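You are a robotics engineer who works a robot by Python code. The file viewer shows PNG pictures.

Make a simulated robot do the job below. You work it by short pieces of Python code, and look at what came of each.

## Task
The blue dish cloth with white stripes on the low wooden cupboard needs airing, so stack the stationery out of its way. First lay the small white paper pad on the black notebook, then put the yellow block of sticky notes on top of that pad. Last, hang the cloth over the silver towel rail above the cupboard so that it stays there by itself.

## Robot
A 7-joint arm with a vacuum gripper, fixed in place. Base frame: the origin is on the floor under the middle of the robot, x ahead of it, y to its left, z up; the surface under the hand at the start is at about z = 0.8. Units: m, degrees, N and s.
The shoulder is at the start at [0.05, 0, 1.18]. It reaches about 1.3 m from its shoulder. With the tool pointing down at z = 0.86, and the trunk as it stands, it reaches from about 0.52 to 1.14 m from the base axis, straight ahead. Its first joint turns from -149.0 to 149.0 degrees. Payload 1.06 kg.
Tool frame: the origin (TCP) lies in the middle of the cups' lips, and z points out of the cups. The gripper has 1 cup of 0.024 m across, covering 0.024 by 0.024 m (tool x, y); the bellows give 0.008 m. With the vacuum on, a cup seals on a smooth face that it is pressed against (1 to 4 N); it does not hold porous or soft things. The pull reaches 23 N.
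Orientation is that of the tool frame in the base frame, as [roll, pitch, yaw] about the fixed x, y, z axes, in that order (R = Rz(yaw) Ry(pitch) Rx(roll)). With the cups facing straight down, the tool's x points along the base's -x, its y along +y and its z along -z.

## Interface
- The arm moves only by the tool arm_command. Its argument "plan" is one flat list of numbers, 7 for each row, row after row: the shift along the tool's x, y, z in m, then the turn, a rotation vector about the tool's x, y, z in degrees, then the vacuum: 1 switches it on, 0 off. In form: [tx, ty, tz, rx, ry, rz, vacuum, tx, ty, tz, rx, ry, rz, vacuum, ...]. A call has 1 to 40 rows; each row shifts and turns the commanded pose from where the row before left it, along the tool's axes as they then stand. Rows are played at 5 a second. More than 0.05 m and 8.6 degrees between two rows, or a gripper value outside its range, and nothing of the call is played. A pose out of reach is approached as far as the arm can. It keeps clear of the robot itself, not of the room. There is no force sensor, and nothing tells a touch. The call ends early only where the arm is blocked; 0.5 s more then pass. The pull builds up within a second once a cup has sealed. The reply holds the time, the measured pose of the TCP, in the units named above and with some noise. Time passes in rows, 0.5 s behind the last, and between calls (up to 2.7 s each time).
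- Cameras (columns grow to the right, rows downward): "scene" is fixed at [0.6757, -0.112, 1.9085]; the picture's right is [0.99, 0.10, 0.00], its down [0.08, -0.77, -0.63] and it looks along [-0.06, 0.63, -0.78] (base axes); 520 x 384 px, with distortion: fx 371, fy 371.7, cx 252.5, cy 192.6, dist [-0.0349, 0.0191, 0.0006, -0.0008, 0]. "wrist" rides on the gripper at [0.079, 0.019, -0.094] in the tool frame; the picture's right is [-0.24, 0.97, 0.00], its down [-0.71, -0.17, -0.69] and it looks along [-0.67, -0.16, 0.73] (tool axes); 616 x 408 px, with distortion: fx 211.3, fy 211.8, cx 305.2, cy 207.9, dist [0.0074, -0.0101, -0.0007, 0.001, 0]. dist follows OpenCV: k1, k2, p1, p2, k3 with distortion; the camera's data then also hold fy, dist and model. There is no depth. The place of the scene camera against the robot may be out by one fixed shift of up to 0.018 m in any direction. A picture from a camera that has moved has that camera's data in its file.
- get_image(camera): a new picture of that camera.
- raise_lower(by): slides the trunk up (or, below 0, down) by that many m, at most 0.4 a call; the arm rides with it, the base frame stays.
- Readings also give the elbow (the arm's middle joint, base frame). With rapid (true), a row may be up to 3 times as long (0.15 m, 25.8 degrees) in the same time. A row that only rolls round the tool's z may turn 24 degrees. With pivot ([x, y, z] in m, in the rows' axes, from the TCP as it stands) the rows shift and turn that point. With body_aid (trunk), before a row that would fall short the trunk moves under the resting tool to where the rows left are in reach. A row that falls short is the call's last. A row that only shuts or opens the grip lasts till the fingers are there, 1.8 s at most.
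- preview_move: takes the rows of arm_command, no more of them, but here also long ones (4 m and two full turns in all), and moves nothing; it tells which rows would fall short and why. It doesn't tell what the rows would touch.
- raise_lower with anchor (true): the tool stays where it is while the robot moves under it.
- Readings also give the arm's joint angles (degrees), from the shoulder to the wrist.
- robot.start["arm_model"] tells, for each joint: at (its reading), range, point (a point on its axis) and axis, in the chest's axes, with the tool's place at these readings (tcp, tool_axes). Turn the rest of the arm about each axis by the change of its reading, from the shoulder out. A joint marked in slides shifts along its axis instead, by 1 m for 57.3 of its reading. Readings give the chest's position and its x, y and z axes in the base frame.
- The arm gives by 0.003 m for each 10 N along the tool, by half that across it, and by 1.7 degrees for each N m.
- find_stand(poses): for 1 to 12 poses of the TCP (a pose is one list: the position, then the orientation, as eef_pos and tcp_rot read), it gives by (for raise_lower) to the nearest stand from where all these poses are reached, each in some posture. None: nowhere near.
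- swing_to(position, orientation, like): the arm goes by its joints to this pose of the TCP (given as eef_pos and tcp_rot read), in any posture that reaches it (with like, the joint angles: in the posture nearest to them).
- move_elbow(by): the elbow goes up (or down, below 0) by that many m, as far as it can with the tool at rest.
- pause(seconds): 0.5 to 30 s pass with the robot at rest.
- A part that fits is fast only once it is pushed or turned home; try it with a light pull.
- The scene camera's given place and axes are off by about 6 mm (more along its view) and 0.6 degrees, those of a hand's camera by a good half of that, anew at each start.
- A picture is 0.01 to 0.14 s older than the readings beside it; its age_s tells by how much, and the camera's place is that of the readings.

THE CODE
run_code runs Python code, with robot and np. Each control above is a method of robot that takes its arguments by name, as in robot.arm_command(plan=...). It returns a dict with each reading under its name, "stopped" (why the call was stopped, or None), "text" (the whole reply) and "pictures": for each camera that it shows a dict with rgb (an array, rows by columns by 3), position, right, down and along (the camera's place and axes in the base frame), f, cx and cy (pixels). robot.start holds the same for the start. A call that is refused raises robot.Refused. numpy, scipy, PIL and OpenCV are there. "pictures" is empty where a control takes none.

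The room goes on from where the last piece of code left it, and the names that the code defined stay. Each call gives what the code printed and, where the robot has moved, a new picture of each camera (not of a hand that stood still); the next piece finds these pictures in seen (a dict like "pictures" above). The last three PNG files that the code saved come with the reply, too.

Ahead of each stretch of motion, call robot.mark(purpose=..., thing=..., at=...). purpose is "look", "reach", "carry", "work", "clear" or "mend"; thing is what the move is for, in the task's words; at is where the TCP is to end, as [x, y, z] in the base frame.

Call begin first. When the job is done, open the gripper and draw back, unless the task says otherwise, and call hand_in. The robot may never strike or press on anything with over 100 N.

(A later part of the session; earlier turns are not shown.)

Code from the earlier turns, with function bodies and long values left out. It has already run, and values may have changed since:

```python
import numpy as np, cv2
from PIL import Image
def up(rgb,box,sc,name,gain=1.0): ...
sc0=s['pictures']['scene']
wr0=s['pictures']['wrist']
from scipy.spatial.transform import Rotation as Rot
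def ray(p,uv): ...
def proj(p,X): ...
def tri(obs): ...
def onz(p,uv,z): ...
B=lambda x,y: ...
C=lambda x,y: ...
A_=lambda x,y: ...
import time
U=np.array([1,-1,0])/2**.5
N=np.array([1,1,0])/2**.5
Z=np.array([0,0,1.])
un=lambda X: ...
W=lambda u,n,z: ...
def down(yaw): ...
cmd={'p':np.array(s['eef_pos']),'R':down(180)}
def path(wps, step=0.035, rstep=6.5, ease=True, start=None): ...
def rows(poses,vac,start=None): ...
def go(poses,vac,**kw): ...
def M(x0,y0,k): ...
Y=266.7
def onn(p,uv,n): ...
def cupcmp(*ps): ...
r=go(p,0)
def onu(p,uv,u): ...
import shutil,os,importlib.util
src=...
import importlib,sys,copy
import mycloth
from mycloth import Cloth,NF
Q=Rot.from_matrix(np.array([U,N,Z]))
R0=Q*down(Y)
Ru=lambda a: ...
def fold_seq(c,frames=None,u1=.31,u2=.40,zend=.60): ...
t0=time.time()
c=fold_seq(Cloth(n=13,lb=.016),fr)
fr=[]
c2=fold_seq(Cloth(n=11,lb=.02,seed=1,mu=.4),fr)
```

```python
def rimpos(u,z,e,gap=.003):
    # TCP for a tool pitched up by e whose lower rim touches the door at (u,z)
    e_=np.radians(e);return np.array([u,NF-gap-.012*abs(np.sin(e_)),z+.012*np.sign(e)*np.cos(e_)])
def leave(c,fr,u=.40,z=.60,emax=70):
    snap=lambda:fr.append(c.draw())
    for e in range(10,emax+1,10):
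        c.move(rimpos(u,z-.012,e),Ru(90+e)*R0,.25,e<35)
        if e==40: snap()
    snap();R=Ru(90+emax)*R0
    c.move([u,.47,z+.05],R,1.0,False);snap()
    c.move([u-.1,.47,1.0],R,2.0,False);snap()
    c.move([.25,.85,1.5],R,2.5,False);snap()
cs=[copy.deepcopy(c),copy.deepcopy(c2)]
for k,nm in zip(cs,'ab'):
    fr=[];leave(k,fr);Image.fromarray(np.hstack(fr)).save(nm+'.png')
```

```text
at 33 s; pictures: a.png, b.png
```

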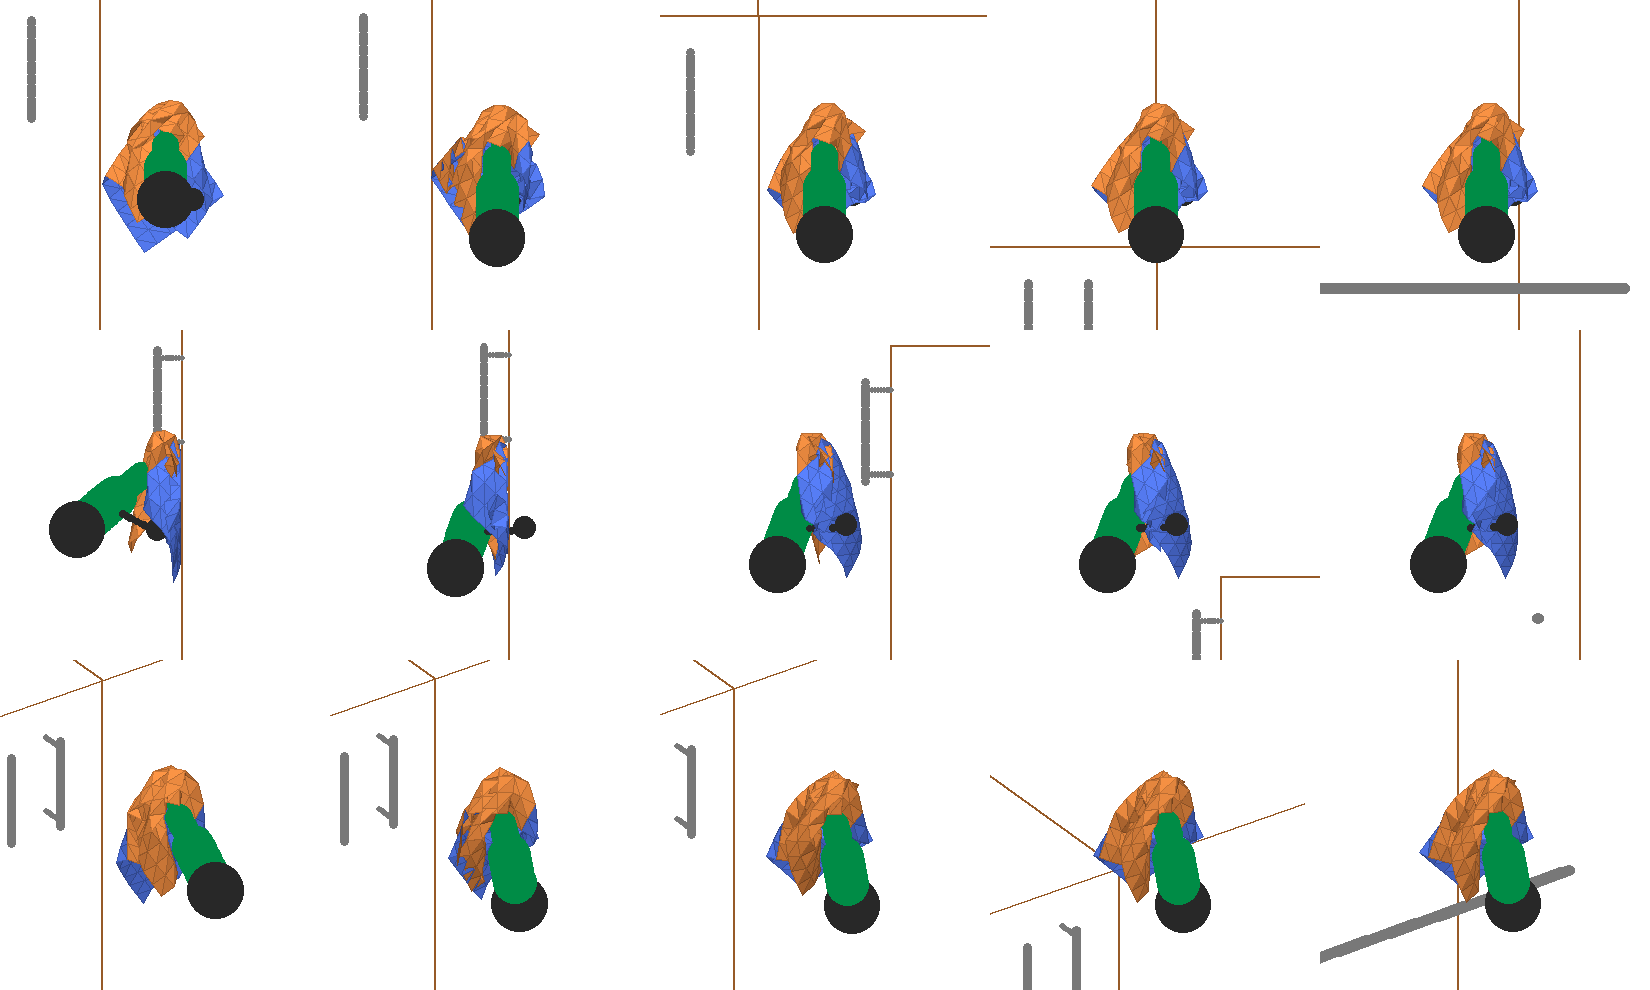

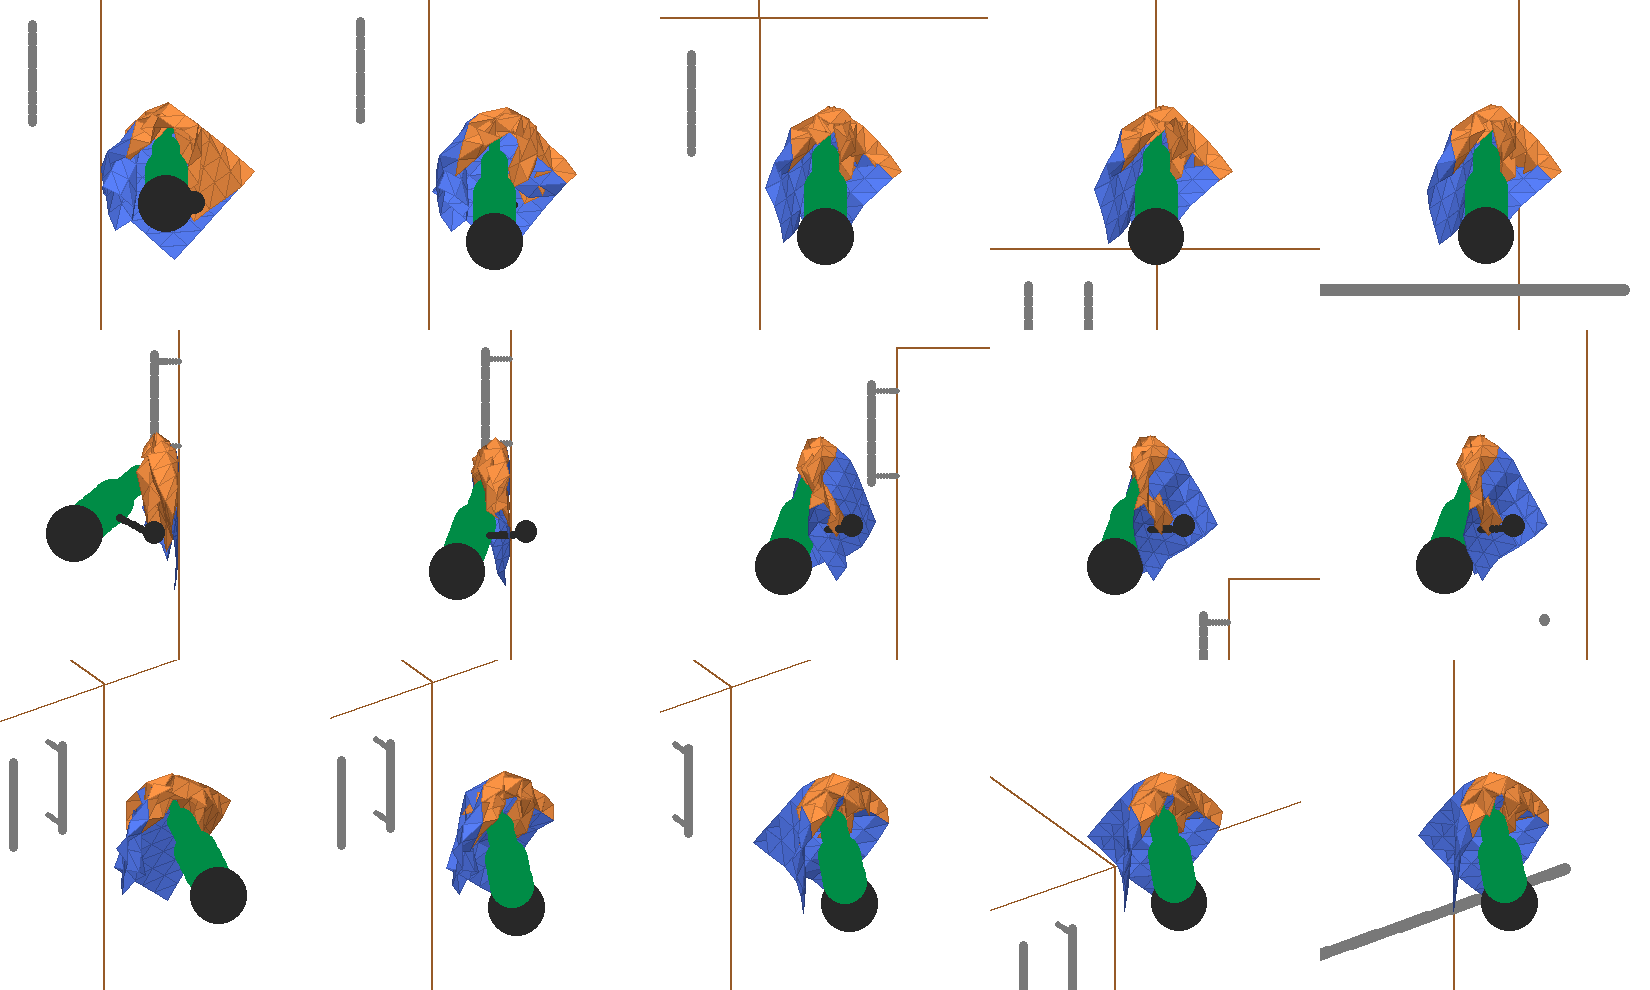

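```python
def RZ(a): return Rot.from_euler('z',a,degrees=True)
def RY(a): return Rot.from_euler('y',a,degrees=True)
def RX(a): return Rot.from_euler('x',a,degrees=True)
Cm=(RZ(57.75)*RY(-25.04)*RY(115.04)*RX(57.76)).inv()*down(180)
def ik(p,R,h=1.18,sg=-1):
    w=np.array(p)-R.apply([0,0,.193])-[.05,0,h];az=np.degrees(np.arctan2(w[1],w[0]));L=np.linalg.norm(w);el=np.degrees(np.arcsin(w[2]/L))
    Mx=(RZ(az)*RY(-el)).inv()*R*Cm.inv();a,b,c_=Mx.as_euler('XYX',degrees=True)
    q6=-b
    if sg>0: a=(a+360)%360-180;c_=(c_+360)%360-180;q6=b
    return np.array([-az,el+90,L,a,q6,c_]).round(2)
print(ik(cmd['p'],cmd['R']),r['joint angles'])
def B_(p,R): return W(*p),Q.inv()*R
def aim(az,el,roll):
    # tool z at azimuth az (left of n is +), elevation el; roll = the yaw it would have had pointing down
    return RZ(az)*Ru(90+el)*Q*down(roll)
for name,yaw in (('below',266.7),('left',148.5),('topleft',103.5),('top',58.5)):
    print(name)
    for lab,p,az,el,h in [('down',(.31,.575,.8),0,-90,1.18),('45',(.31,.575,.8),0,-45,1.18),('20',(.31,.575,.8),0,-20,1.18),('0',(.31,.575,.8),0,0,1.18),('low',(.4,.575,.6),0,0,1.0),('low up',(.4,.575,.6),0,45,1.0),('out',(.35,.50,.7),30,50,1.0),('rise',(.3,.6,1.1),60,50,1.0),('rise',(.3,.6,1.1),60,50,1.18),('rail hi',(.18,.93,1.5),70,40,1.18),('rail',(.25,.935,1.27),70,10,1.18),('rail dn',(.3,.935,1.27),75,-40,1.18)]:
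        print('  ',lab,ik(*B_(p,aim(az,el,yaw)),h))
for uv in [(187,430),(318,545),(207,645),(85,515)]: print(un(onz(sc0,B(*uv),.82)))
```

```text
[-23.76  74.02   0.69   0.   -74.02 -62.93] [-23.7, 74.0, 5.4, 6.5, 0.2, -73.8, -62.9]
below
   down [-18.03  72.84   0.63  -0.   -72.84 -68.66]
   45 [ -10.74   63.47    0.55   46.97  -33.   -109.35]
   20 [  -7.53   55.18    0.55  104.24  -36.14 -163.82]
   0 [ -6.61  49.33   0.58 129.44 -53.52 174.17]
   low [   1.45   51.51    0.64  120.61  -57.36 -179.34]
   low up [ -2.87  45.38   0.76 151.45 -97.09 167.07]
   out [   1.52   49.22    0.69  137.32 -112.76 -168.7 ]
   rise [  -8.49   85.62    0.63  139.89  -97.53 -129.52]
   rise [  -8.49   69.98    0.67  137.41 -109.31 -140.12]
   rail hi [ -26.43  102.41    0.91  129.16  -80.98 -123.01]
   rail [ -19.77   93.5     0.92  100.33  -94.53 -127.32]
   rail dn [ -19.68  102.66    0.98   51.61 -105.95 -128.38]
left
   down [-18.03  72.84   0.63   0.   -72.84  49.54]
   45 [-10.74  63.47   0.55  46.97 -33.     8.85]
   20 [ -7.53  55.18   0.55 104.24 -36.14 -45.62]
   0 [ -6.61  49.33   0.58 129.44 -53.52 -67.63]
   low [  1.45  51.51   0.64 120.61 -57.36 -61.14]
   low up [ -2.87  45.38   0.76 151.45 -97.09 -74.73]
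   out [   1.52   49.22    0.69  137.32 -112.76  -50.5 ]
   rise [ -8.49  85.62   0.63 139.89 -97.53 -11.32]
   rise [  -8.49   69.98    0.67  137.41 -109.31  -21.92]
   rail hi [-26.43 102.41   0.91 129.16 -80.98  -4.81]
   rail [-19.77  93.5    0.92 100.33 -94.53  -9.12]
   rail dn [ -19.68  102.66    0.98   51.61 -105.95  -10.18]
topleft
   down [-18.03  72.84   0.63   0.   -72.84  94.54]
   45 [-10.74  63.47   0.55  46.97 -33.    53.85]
   20 [ -7.53  55.18   0.55 104.24 -36.14  -0.62]
   0 [ -6.61  49.33   0.58 129.44 -53.52 -22.63]
   low [  1.45  51.51   0.64 120.61 -57.36 -16.14]
   low up [ -2.87  45.38   0.76 151.45 -97.09 -29.73]
   out [   1.52   49.22    0.69  137.32 -112.76   -5.5 ]
   rise [ -8.49  85.62   0.63 139.89 -97.53  33.68]
   rise [  -8.49   69.98    0.67  137.41 -109.31   23.08]
   rail hi [-26.43 102.41   0.91 129.16 -80.98  40.19]
   rail [-19.77  93.5    0.92 100.33 -94.53  35.88]
   rail dn [ -19.68  102.66    0.98   51.61 -105.95   34.82]
top
   down [-18.03  72.84   0.63   0.   -72.84 139.54]
   45 [-10.74  63.47   0.55  46.97 -33.    98.85]
   20 [ -7.53  55.18   0.55 104.24 -36.14  44.38]
   0 [ -6.61  49.33   0.58 129.44 -53.52  22.37]
   low [  1.45  51.51   0.64 120.61 -57.36  28.86]
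   low up [ -2.87  45.38   0.76 151.45 -97.09  15.27]
   out [   1.52   49.22    0.69  137.32 -112.76   39.5 ]
   rise [ -8.49  85.62   0.63 139.89 -97.53  78.68]
   rise [  -8.49   69.98    0.67  137.41 -109.31   68.08]
   rail hi [-26.43 102.41   0.91 129.16 -80.98  85.19]
   rail [-19.77  93.5    0.92 100.33 -94.53  80.88]
   rail dn [ -19.68  102.66    0.98   51.61 -105.95   79.82]
[-0.0528  0.7112  0.82  ]
[0.0529 0.7247 0.82  ]
[0.0631 0.6426 0.82  ]
[-0.0435  0.6357  0.82  ]
at 33 s; pictures: none, as the robot has not moved
```

```python
src2='''
import sys,pickle,numpy as np,os
os.environ['OMP_NUM_THREADS']='1'
from mycloth import *
Q=Rot.from_matrix(np.array([[1,-1,0],[1,1,0],[0,0,2**.5]])/2**.5)
def down(yaw): return Rot.from_euler('xyz',[180,0,yaw],degrees=True)
Ru=lambda a:Rot.from_rotvec([np.radians(a),0,0])
RZ=lambda a:Rot.from_rotvec([0,0,np.radians(a)])
def aim(az,el,roll): return RZ(az)*Ru(90+el)*Q*down(roll)
def fold(c,yaw,fr,u1=.315,u2=.42,zend=.62,rot=0):
    snap=lambda:fr.append(c.draw(S=260))
    R0=aim(0,-90,yaw)
    c.move([.275,.774,.803],R0,.05,True);c.move([.275,.68,.803],R0,.8,True)
    c.move([u1,.665,.803],R0,.5,True)
    c.move([u1,NF,.803],R0,1.0,True)
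    for a in range(10,91,10):
        R=aim(0,a-90,yaw);c.move(np.array([u1,NF,.8])-R.apply([0,0,.003]),R,.12,True)
    c.move([u1,NF-.003,.74],R,.7,True);snap()
    c.move([u2,NF-.003,zend],R,1.6,True);c.move([u2,NF-.003,zend],R,.4,True);snap()
    for e in range(10,51,10):
        e_=np.radians(e);c.move([u2,NF-.003-.012*np.sin(e_),zend-.012+.012*np.cos(e_)],aim(0,e,yaw),.2,e<35)
    c.move([u2-.03,.49,zend+.08],aim(25,50,yaw),1.0,False)
    c.move([.3,.5,1.05],aim(50,45,yaw),1.5,False)
    c.move([.2,.80,1.5],aim(72,40,yaw),1.8,False);c.move([.18,.94,1.5],aim(72,35,yaw),1.0,False);snap()
if __name__=='__main__':
    for k in map(int,sys.argv[1:]):
        rg=np.random.default_rng(k);par=dict(n=int(rg.choice([9,11,13,15])),lb=float(rg.choice([.012,.016,.02])),mu=float(rg.choice([.4,.6])),mut=float(rg.choice([.4,.7])),seed=k,damp=float(rg.choice([1.,3.])))
        c=Cloth(**par);fr=[];fold(c,125,fr);pickle.dump((par,c,fr),open(f'st{k}.pkl','wb'));print(k,par,c.x.mean(0).round(3),flush=True)
'''
open('myfold.py','w').write(src2)
import subprocess
env=dict(os.environ,OMP_NUM_THREADS='1',OPENBLAS_NUM_THREADS='1')
prs=[subprocess.Popen([sys.executable,'myfold.py']+[str(k) for k in ks],stdout=open(f'log{i}.txt','w'),stderr=subprocess.STDOUT,env=env) for i,ks in enumerate([(0,1,2,3),(4,5,6,7)])]
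time.sleep(50)
print(open('log0.txt').read(),open('log1.txt').read())
```

```text
0 {'n': 15, 'lb': 0.016, 'mu': 0.6, 'mut': 0.4, 'seed': 0, 'damp': 1.0} [0.188 0.939 1.422]
 4 {'n': 13, 'lb': 0.02, 'mu': 0.6, 'mut': 0.7, 'seed': 4, 'damp': 3.0} [0.195 0.941 1.421]
at 33 s; pictures: none, as the robot has not moved
```

```python
t0=time.time()
while time.time()-t0<100 and any(p_.poll() is None for p_ in prs): time.sleep(1)
print(open('log0.txt').read(),open('log1.txt').read())
import pickle
ks=[k for k in range(8) if os.path.exists(f'st{k}.pkl')]
S_=[pickle.load(open(f'st{k}.pkl','rb')) for k in ks]
Image.fromarray(np.hstack([x[2][1] for x in S_])).save('a.png')
Image.fromarray(np.hstack([x[2][2] for x in S_])).save('b.png')
```

```text
0 {'n': 15, 'lb': 0.016, 'mu': 0.6, 'mut': 0.4, 'seed': 0, 'damp': 1.0} [0.188 0.939 1.422]
1 {'n': 11, 'lb': 0.016, 'mu': 0.6, 'mut': 0.7, 'seed': 1, 'damp': 1.0} [0.189 0.939 1.423]
2 {'n': 15, 'lb': 0.012, 'mu': 0.4, 'mut': 0.4, 'seed': 2, 'damp': 1.0} [0.189 0.936 1.421]
3 {'n': 15, 'lb': 0.012, 'mu': 0.4, 'mut': 0.4, 'seed': 3, 'damp': 1.0} [0.186 0.933 1.419]
 4 {'n': 13, 'lb': 0.02, 'mu': 0.6, 'mut': 0.7, 'seed': 4, 'damp': 3.0} [0.195 0.941 1.421]
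5 {'n': 13, 'lb': 0.02, 'mu': 0.4, 'mut': 0.7, 'seed': 5, 'damp': 1.0} [0.186 0.934 1.419]
6 {'n': 11, 'lb': 0.016, 'mu': 0.6, 'mut': 0.4, 'seed': 6, 'damp': 3.0} [0.183 0.939 1.415]
7 {'n': 15, 'lb': 0.016, 'mu': 0.6, 'mut': 0.7, 'seed': 7, 'damp': 3.0} [0.184 0.936 1.421]
at 33 s; pictures: none, as the robot has not moved
```

```python
src3='''
from myfold import *
def hang(c,fr,var):
    snap=lambda:fr.append(c.draw(S=260,c=(.22,.93,1.22)))
    y=125
    if var==0:
        c.move([.18,.942,1.40],aim(74,25,y),.8,False)
        c.move([.21,.942,1.29],aim(76,0,y),1.2,False);snap()
        c.move([.24,.94,1.27],aim(76,-35,y),1.0,False)
        c.move([.29,.935,1.265],aim(76,-50,y),1.0,False);snap()
        c.move([.36,.92,1.30],aim(70,-55,y),1.0,False)
    c.move([.33,.8,1.36],aim(60,-55,y),1.0,False);c.move([.33,.8,1.36],aim(60,-55,y),.6,False);snap()
if __name__=='__main__':
    var=int(sys.argv[1])
    for k in map(int,sys.argv[2:]):
        par,c,_=pickle.load(open(f'st{k}.pkl','rb'));fr=[];hang(c,fr,var);pickle.dump((par,c,fr),open(f'hg{k}.pkl','wb'))
        print(k,c.x.mean(0).round(3),'behind',(c.x[:,1]>.935).mean().round(2),'width',np.ptp(c.x[:,0]).round(3),flush=True)
'''
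open('myhang.py','w').write(src3)
def batch(script,pre,groups,wait=110):
    global prs
    prs=[subprocess.Popen([sys.executable,script]+[str(x) for x in pre]+[str(k) for k in ks],stdout=open(f'log{i}.txt','w'),stderr=subprocess.STDOUT,env=env) for i,ks in enumerate(groups)]
    waitb(wait)
def waitb(wait=110):
    t0=time.time()
    while time.time()-t0<wait and any(p_.poll() is None for p_ in prs): time.sleep(1)
    print(open('log0.txt').read(),open('log1.txt').read(),[p_.poll() for p_ in prs])
batch('myhang.py',[0],[(0,1,2,3),(4,5,6,7)])
H_=[pickle.load(open(f'hg{k}.pkl','rb')) for k in range(8)]
Image.fromarray(np.hstack([x[2][2] for x in S_])).save('a.png')
Image.fromarray(np.hstack([x[2][0] for x in H_])).save('b.png')
Image.fromarray(np.hstack([x[2][2] for x in H_])).save('c.png')
```

```text
0 [0.316 0.942 0.815] behind 0.59 width 0.136
1 [0.238 0.946 1.036] behind 0.71 width 0.246
2 [0.247 0.913 0.813] behind 0.25 width 0.246
3 [0.26  0.914 0.814] behind 0.25 width 0.121
 4 [0.324 0.825 1.291] behind 0.04 width 0.172
5 [0.176 0.901 0.812] behind 0.28 width 0.212
6 [0.245 0.887 0.873] behind 0.03 width 0.195
7 [0.25  0.935 1.175] behind 0.53 width 0.215
 [0, 0]
at 33 s; pictures: none, as the robot has not moved
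```

View /workdir/runs/start0/a.png

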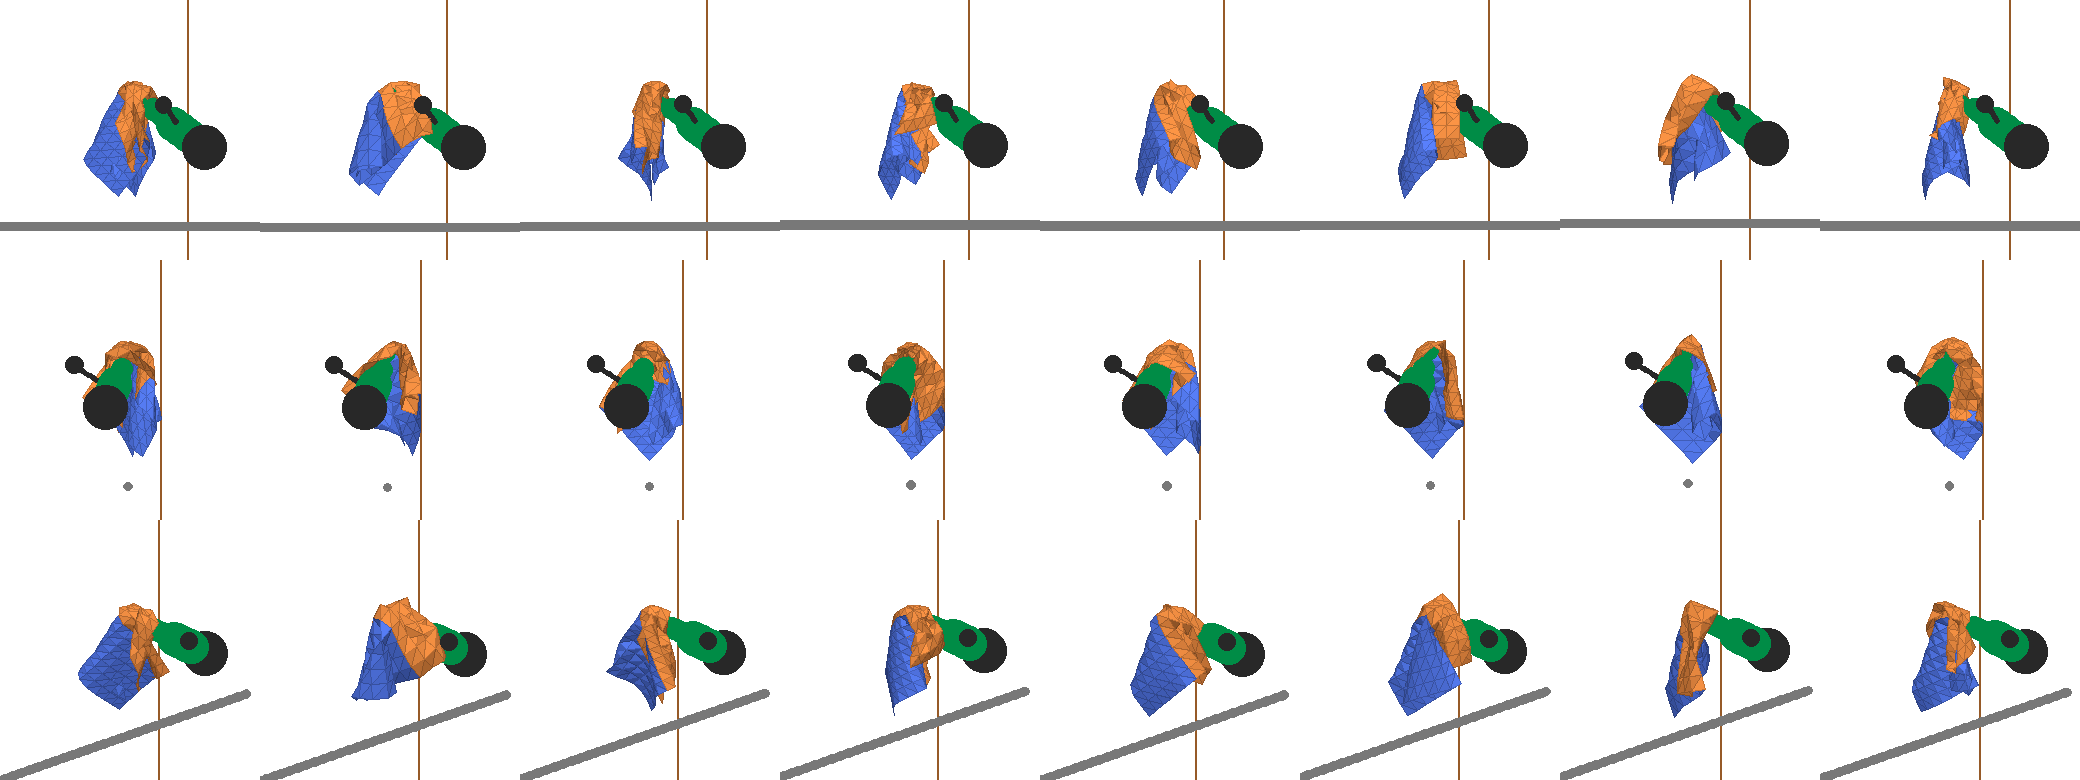

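View /workdir/runs/start0/b.png

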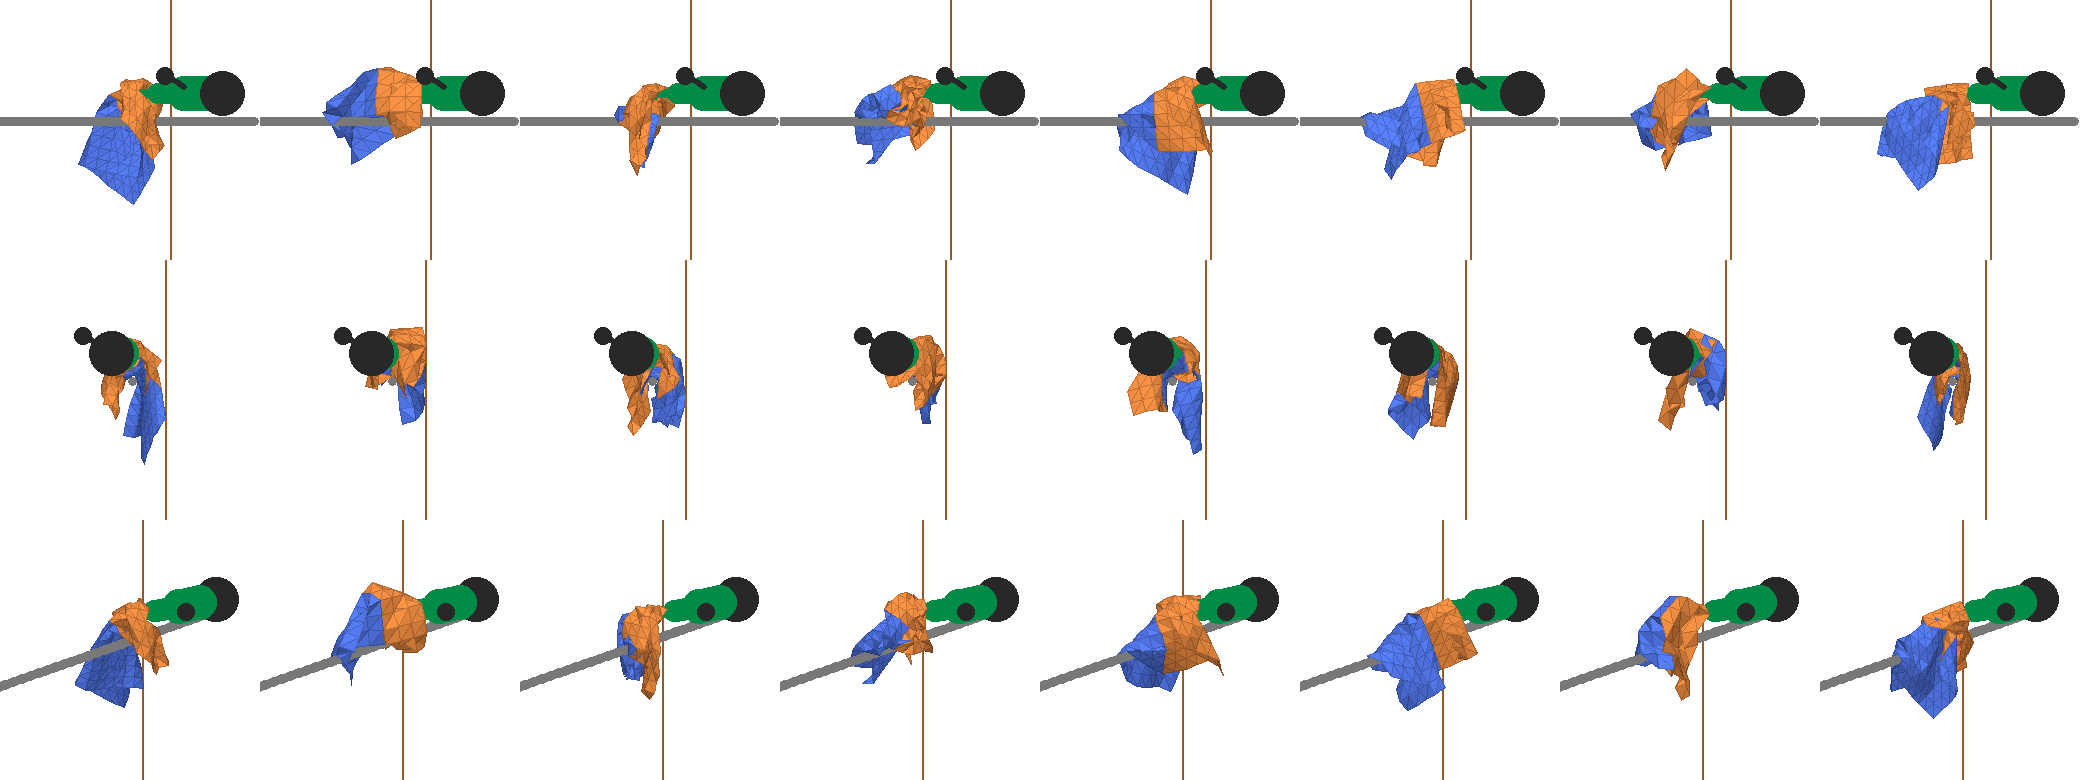

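View /workdir/runs/start0/c.png

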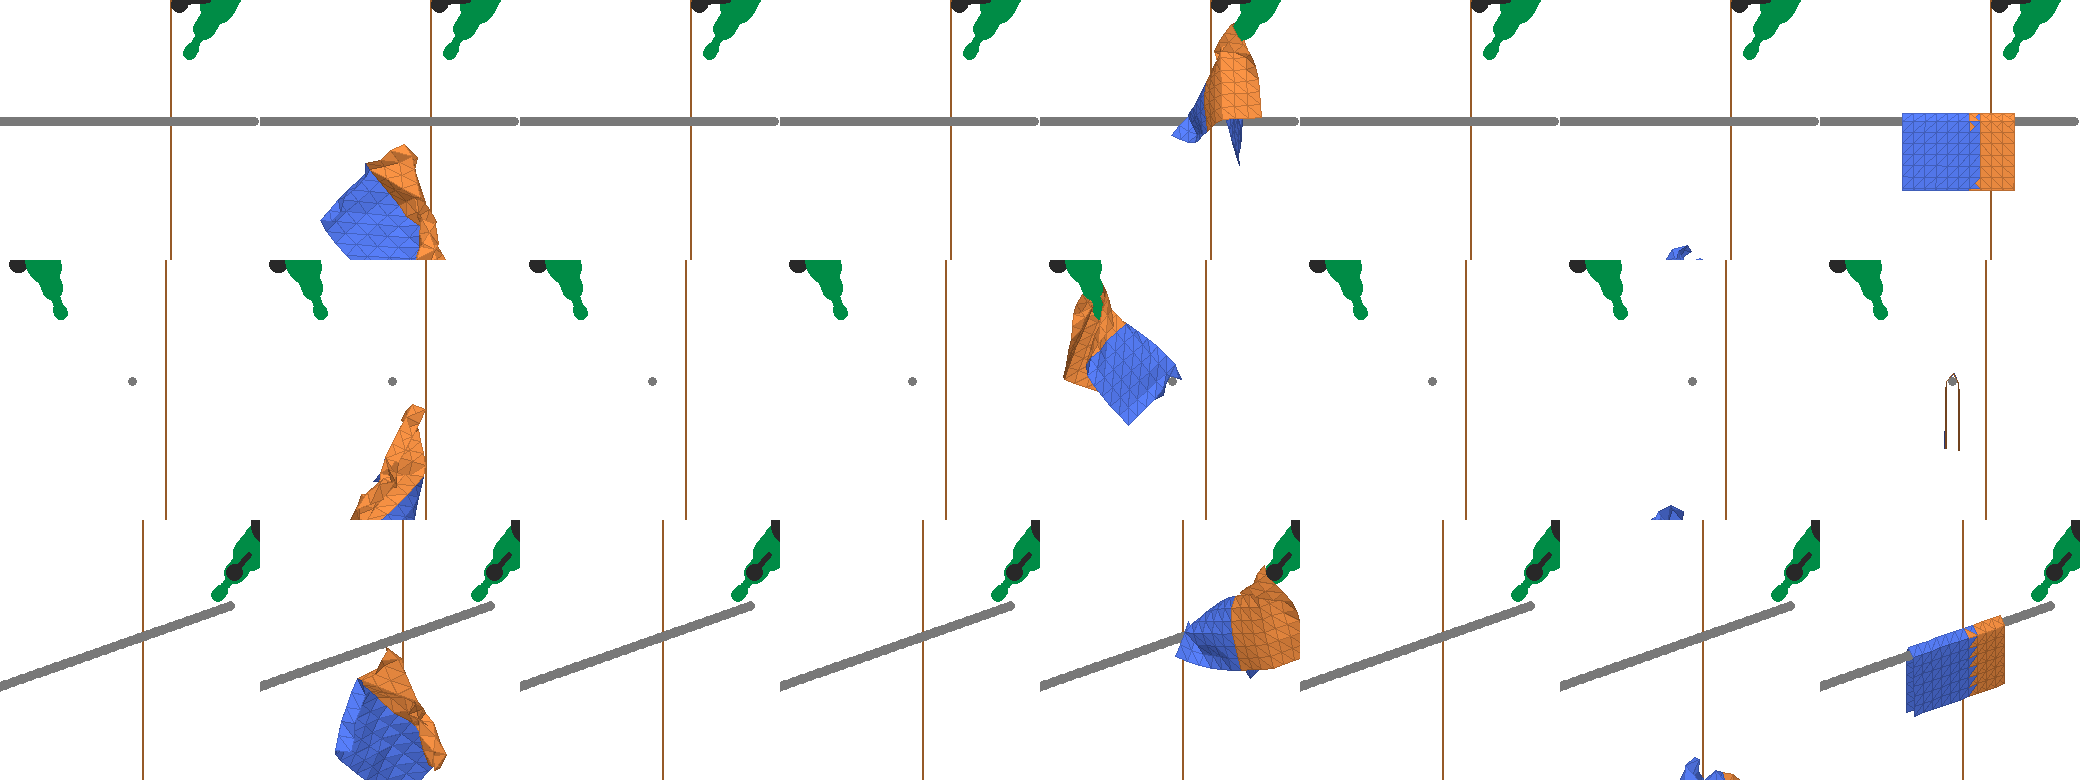

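```python
def railtest(frac,mu,n=11,lb=.016):
    c=Cloth(n=n,lb=lb,mu=mu);sv=c.uv[:,1]+.15-frac*.3;rr=.012
    th=np.clip(sv/rr,-np.pi/2,np.pi/2);ex=np.maximum(np.abs(sv)-rr*np.pi/2,0)
    c.x=np.c_[c.uv[:,0]+.2,.935+np.where(np.abs(sv)<.03,sv*.6,np.sign(sv)*.018),1.26-np.abs(sv)*.95]
    out=[]
    for i in range(4):
        c.move([0,0,2],R0,.5,False);out.append(c.x[:,2].min().round(3))
    return out
for f,mu in [(.4,.4),(.33,.4),(.27,.4),(.33,.6),(.27,.6),(.2,.6)]: print(f,mu,railtest(f,mu))
```

```text
0.4 0.4 [np.float64(1.065), np.float64(1.066), np.float64(1.066), np.float64(1.066)]
0.33 0.4 [np.float64(0.932), np.float64(0.798), np.float64(0.796), np.float64(0.796)]
0.27 0.4 [np.float64(0.8), np.float64(0.798), np.float64(0.798), np.float64(0.798)]
0.33 0.6 [np.float64(1.034), np.float64(1.034), np.float64(1.034), np.float64(1.034)]
0.27 0.6 [np.float64(0.801), np.float64(0.796), np.float64(0.801), np.float64(0.801)]
0.2 0.6 [np.float64(0.808), np.float64(0.796), np.float64(0.795), np.float64(0.795)]
at 33 s; pictures: none, as the robot has not moved
```

```python
src4='''
from myfold import *
def setpin(c,pu,pv):
    c.pin=int(np.argmin(np.linalg.norm(c.uv-[pu,pv],axis=1)));return c.uv[c.pin]
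def fold2(c,yaw,fr,pu,d):
    snap=lambda:fr.append(c.draw(S=240))
    R0=aim(0,-90,yaw)
    c.move([.275,.774,.803],R0,.02,True);c.move([.275,.68,.803],R0,.7,True)
    o=setpin(c,pu,.15-d);c.p=None;p=c.x[c.pin].copy();p[2]=.803;c.move(p,R0,.02,True)
    u1=.315+o[0];u2=.40+o[0];dd=.15-o[1];zend=.8-dd-.04
    c.move([u1,p[1]-.015,.803],R0,.5,True)
    c.move([u1,NF+.02,.803],R0,1.3,True);u1+=.01;c.move([u1,NF,.803],R0,.2,True)
    for a in range(10,91,10):
        R=aim(0,a-90,yaw);c.move(np.array([u1,NF,.8])-R.apply([0,0,.003]),R,.1,True)
    snap()
    c.move([u2,NF-.003,zend],R,1.5,True);c.move([u2,NF-.003,zend],R,.4,True);snap()
    for e in range(10,61,10):
        e_=np.radians(e);c.move([u2,NF-.003-.012*np.sin(e_),zend-.012+.012*np.cos(e_)],aim(0,e,yaw),.17,e<35)
    c.move([u2-.03,.49,zend+.08],aim(15,60,yaw),.9,False)
    c.move([.3,.5,1.1],aim(20,60,yaw),1.4,False)
    c.move([.25,.85,1.58],aim(20,55,yaw),1.8,False);c.move([.25,.972,1.56],aim(20,50,yaw),1.0,False);snap()
    return dd
if __name__=='__main__':
    pu=float(sys.argv[1]);d=float(sys.argv[2])
    for k in map(int,sys.argv[3:]):
        rg=np.random.default_rng(k%100);par=dict(n=int(rg.choice([9,11,13,15])),lb=float(rg.choice([.012,.016,.02])),mu=float(rg.choice([.4,.6])),mut=float(rg.choice([.4,.7])),seed=k,damp=float(rg.choice([1.,3.])))
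        c=Cloth(**par);fr=[];dd=fold2(c,135,fr,pu,d);pickle.dump((par,c,fr),open(f'st{k}.pkl','wb'));print(k,par,round(dd,3),c.x.mean(0).round(3),c.x[:,2].min().round(3),flush=True)
'''
open('myfold2.py','w').write(src4)
batch('myfold2.py',[0,.08],[(100,101,102,111),(104,105,106,114)],wait=115)
```

```text
100 {'n': 15, 'lb': 0.016, 'mu': 0.6, 'mut': 0.4, 'seed': 100, 'damp': 1.0} 0.086 [  0.28    0.479 -18.019] -18.182
101 {'n': 11, 'lb': 0.016, 'mu': 0.6, 'mut': 0.7, 'seed': 101, 'damp': 1.0} 0.09 [0.258 0.959 1.431] 1.275
102 {'n': 15, 'lb': 0.012, 'mu': 0.4, 'mut': 0.4, 'seed': 102, 'damp': 1.0} 0.086 [0.245 0.974 1.437] 1.287
111 {'n': 9, 'lb': 0.012, 'mu': 0.6, 'mut': 0.4, 'seed': 111, 'damp': 3.0} 0.075 [0.257 0.96  1.44 ] 1.288
 104 {'n': 13, 'lb': 0.02, 'mu': 0.6, 'mut': 0.7, 'seed': 104, 'damp': 3.0} 0.075 [0.248 0.972 1.442] 1.283
105 {'n': 13, 'lb': 0.02, 'mu': 0.4, 'mut': 0.7, 'seed': 105, 'damp': 1.0} 0.075 [0.252 0.968 1.446] 1.293
106 {'n': 11, 'lb': 0.016, 'mu': 0.6, 'mut': 0.4, 'seed': 106, 'damp': 3.0} 0.09 [0.252 0.954 1.451] 1.303
114 {'n': 9, 'lb': 0.02, 'mu': 0.6, 'mut': 0.4, 'seed': 114, 'damp': 1.0} 0.075 [  0.249   0.433 -21.585] -21.773
 [0, 0]
at 33 s; pictures: none, as the robot has not moved
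```

```python
waitb()
ks=(100,101,102,111,104,105,106,114)
def show(pre,ks,idx):
    S_=[pickle.load(open(f'{pre}{k}.pkl','rb')) for k in ks]
    for i,nm in zip(idx,'def'): Image.fromarray(np.hstack([x[2][i] for x in S_])).save(nm+'.png')
show('st',ks,[0,1,2])
```

```text
100 {'n': 15, 'lb': 0.016, 'mu': 0.6, 'mut': 0.4, 'seed': 100, 'damp': 1.0} 0.086 [  0.28    0.479 -18.019] -18.182
101 {'n': 11, 'lb': 0.016, 'mu': 0.6, 'mut': 0.7, 'seed': 101, 'damp': 1.0} 0.09 [0.258 0.959 1.431] 1.275
102 {'n': 15, 'lb': 0.012, 'mu': 0.4, 'mut': 0.4, 'seed': 102, 'damp': 1.0} 0.086 [0.245 0.974 1.437] 1.287
111 {'n': 9, 'lb': 0.012, 'mu': 0.6, 'mut': 0.4, 'seed': 111, 'damp': 3.0} 0.075 [0.257 0.96  1.44 ] 1.288
 104 {'n': 13, 'lb': 0.02, 'mu': 0.6, 'mut': 0.7, 'seed': 104, 'damp': 3.0} 0.075 [0.248 0.972 1.442] 1.283
105 {'n': 13, 'lb': 0.02, 'mu': 0.4, 'mut': 0.7, 'seed': 105, 'damp': 1.0} 0.075 [0.252 0.968 1.446] 1.293
106 {'n': 11, 'lb': 0.016, 'mu': 0.6, 'mut': 0.4, 'seed': 106, 'damp': 3.0} 0.09 [0.252 0.954 1.451] 1.303
114 {'n': 9, 'lb': 0.02, 'mu': 0.6, 'mut': 0.4, 'seed': 114, 'damp': 1.0} 0.075 [  0.249   0.433 -21.585] -21.773
 [0, 0]
at 33 s; pictures: d.png, e.png, f.png
```

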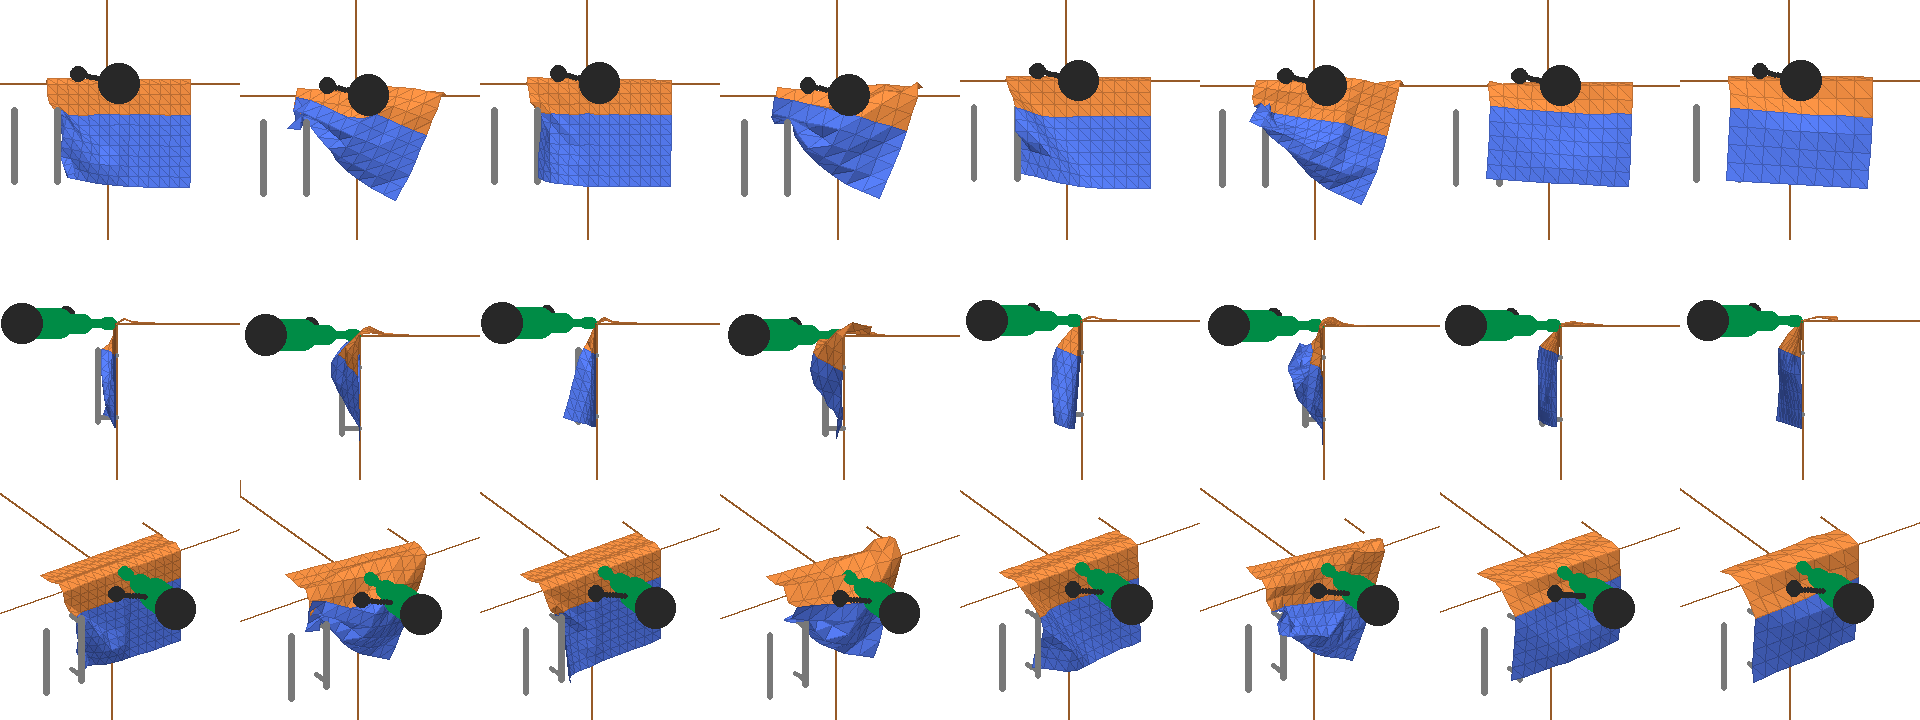

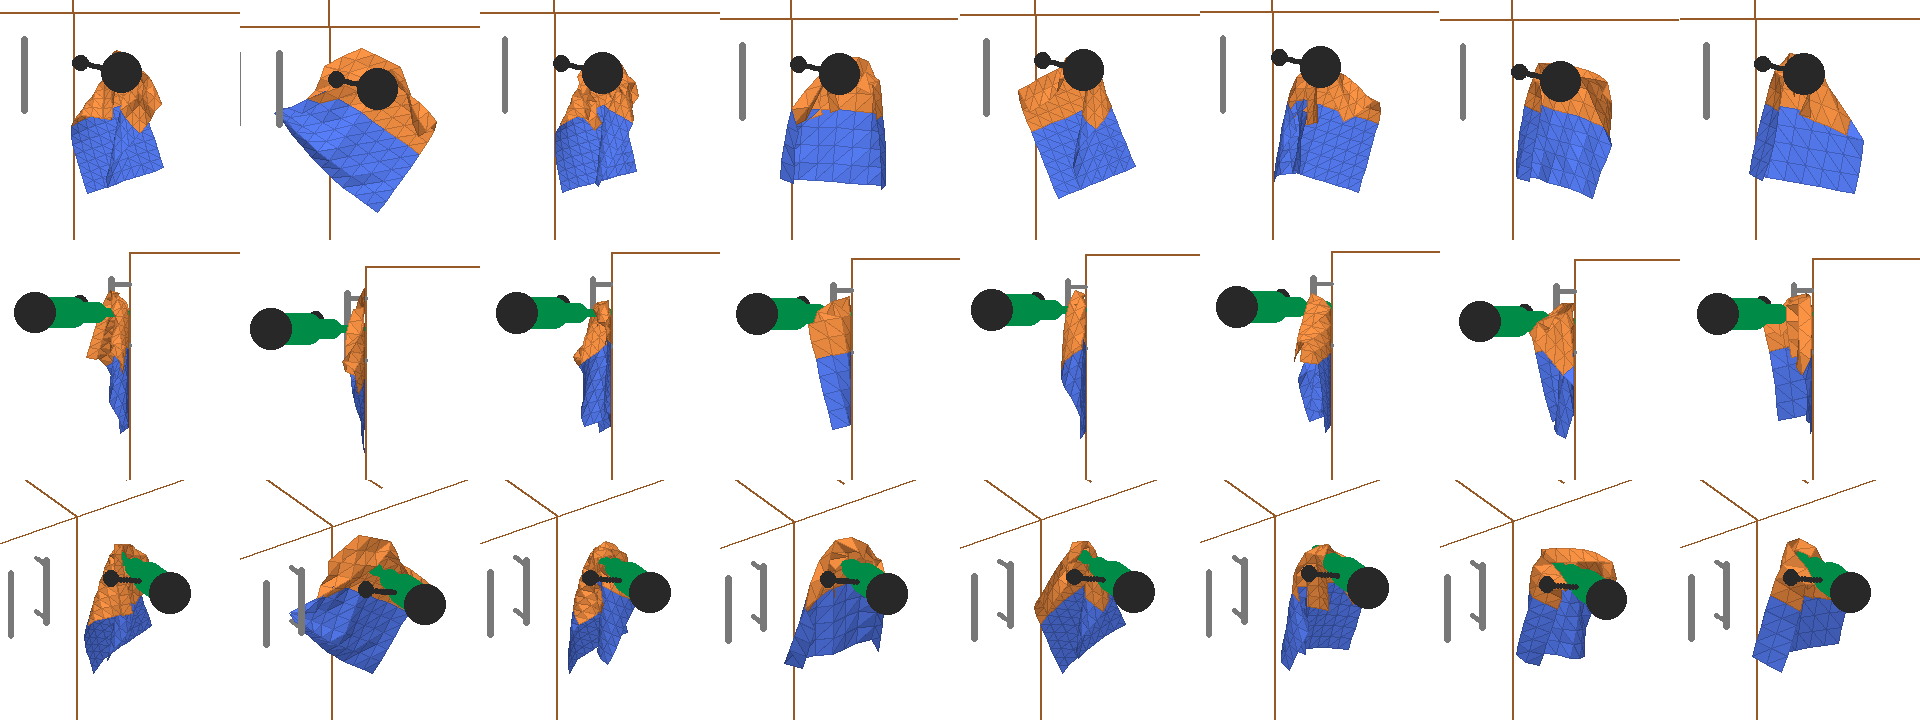

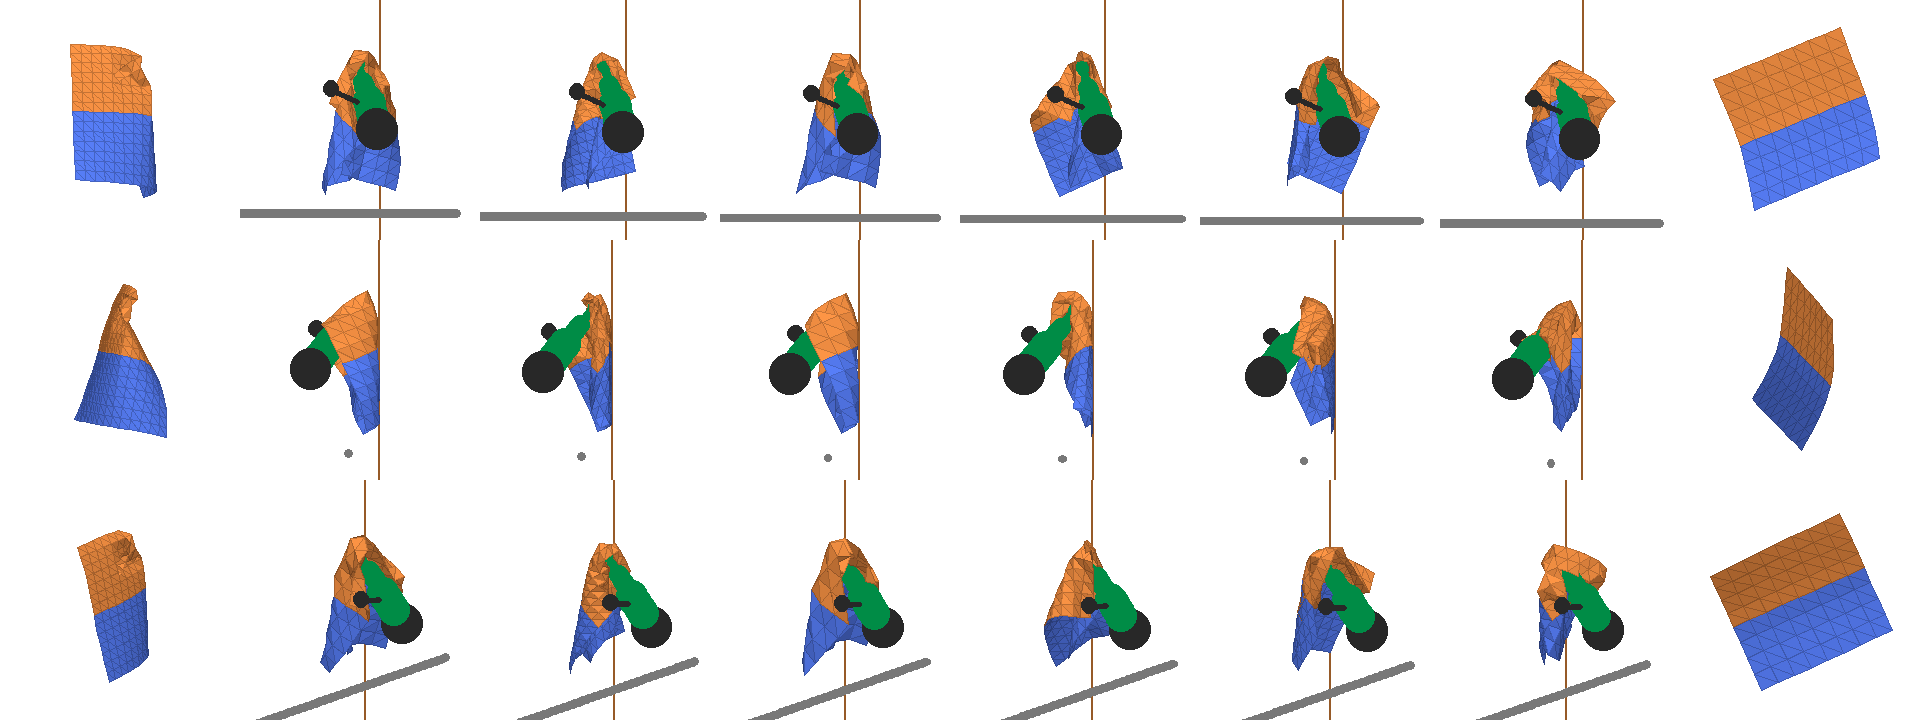

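```python
src5='''
from myfold import *
RN,RZ_=.935,1.236
def hang(c,fr,r0,rel,y,center):
    snap=lambda:fr.append(c.draw(S=240,c=(.25,.9,1.2)))
    if center:
        c.move([.25,.90,1.52],aim(20,50,y),.9,False);c.move([.25,.98,1.50],aim(20,45,y),.6,False)
    c.move([.25,.982,1.42],aim(20,42,y),.7,False)
    c.move([.25,.978,RZ_+max(r0,.075)],aim(20,25,y),.8,False);snap()
    for ph in range(0,136,15):
        a=np.radians(ph);c.move([.25,RN-r0*np.sin(a),RZ_+r0*np.cos(a)],aim(20,25 if rel==0 else 25+ph*.3,y),.15,False)
    snap();f1=(c.x[:,1]>RN).mean()
    p=c.p.copy()
    if rel==0:
        c.move(p+[0,.02,0],aim(20,-55,y),1.2,False)
        c.move(p+[0,-.03,.03],aim(20,-65,y),.6,False)
        c.move(p+[0,-.15,.08],aim(20,-65,y),.8,False)
    else:
        c.move(p+[0,.02,-.09],aim(20,65,y),1.0,False)
        c.move(p+[0,-.1,-.14],aim(20,50,y),.8,False)
    c.move(c.p,Rot.from_matrix(c.R),.5,False);snap()
    return f1
if __name__=='__main__':
    r0=float(sys.argv[1]);rel=int(sys.argv[2])
    for k in map(int,sys.argv[3:]):
        par,c,_=pickle.load(open(f'st{k}.pkl','rb'));fr=[];f1=hang(c,fr,r0,rel,125 if k<100 else 135,k<100);pickle.dump((par,c,fr),open(f'hg{k}.pkl','wb'))
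        print(k,c.x.mean(0).round(3),'behind before',round(f1,2),'after',(c.x[:,1]>RN).mean().round(2),'width',np.ptp(c.x[:,0]).round(3),flush=True)
'''
open('myhang2.py','w').write(src5)
ks=(101,102,111,104,105,106)
batch('myhang2.py',[.10,1],[ks[:3],ks[3:]]);show('hg',ks,[0,1,2])
```

```text
101 [0.255 0.946 0.815] behind before 0.72 after 0.72 width 0.239
102 [0.27  0.936 0.814] behind before 0.48 after 0.48 width 0.238
111 [0.272 0.934 1.172] behind before 0.69 after 0.69 width 0.15
 104 [0.243 0.93  0.82 ] behind before 0.56 after 0.56 width 0.231
105 [0.264 0.932 1.189] behind before 0.46 after 0.44 width 0.225
106 [0.248 0.931 1.2  ] behind before 0.46 after 0.43 width 0.23
 [0, 0]
at 33 s; pictures: d.png, e.png, f.png
```

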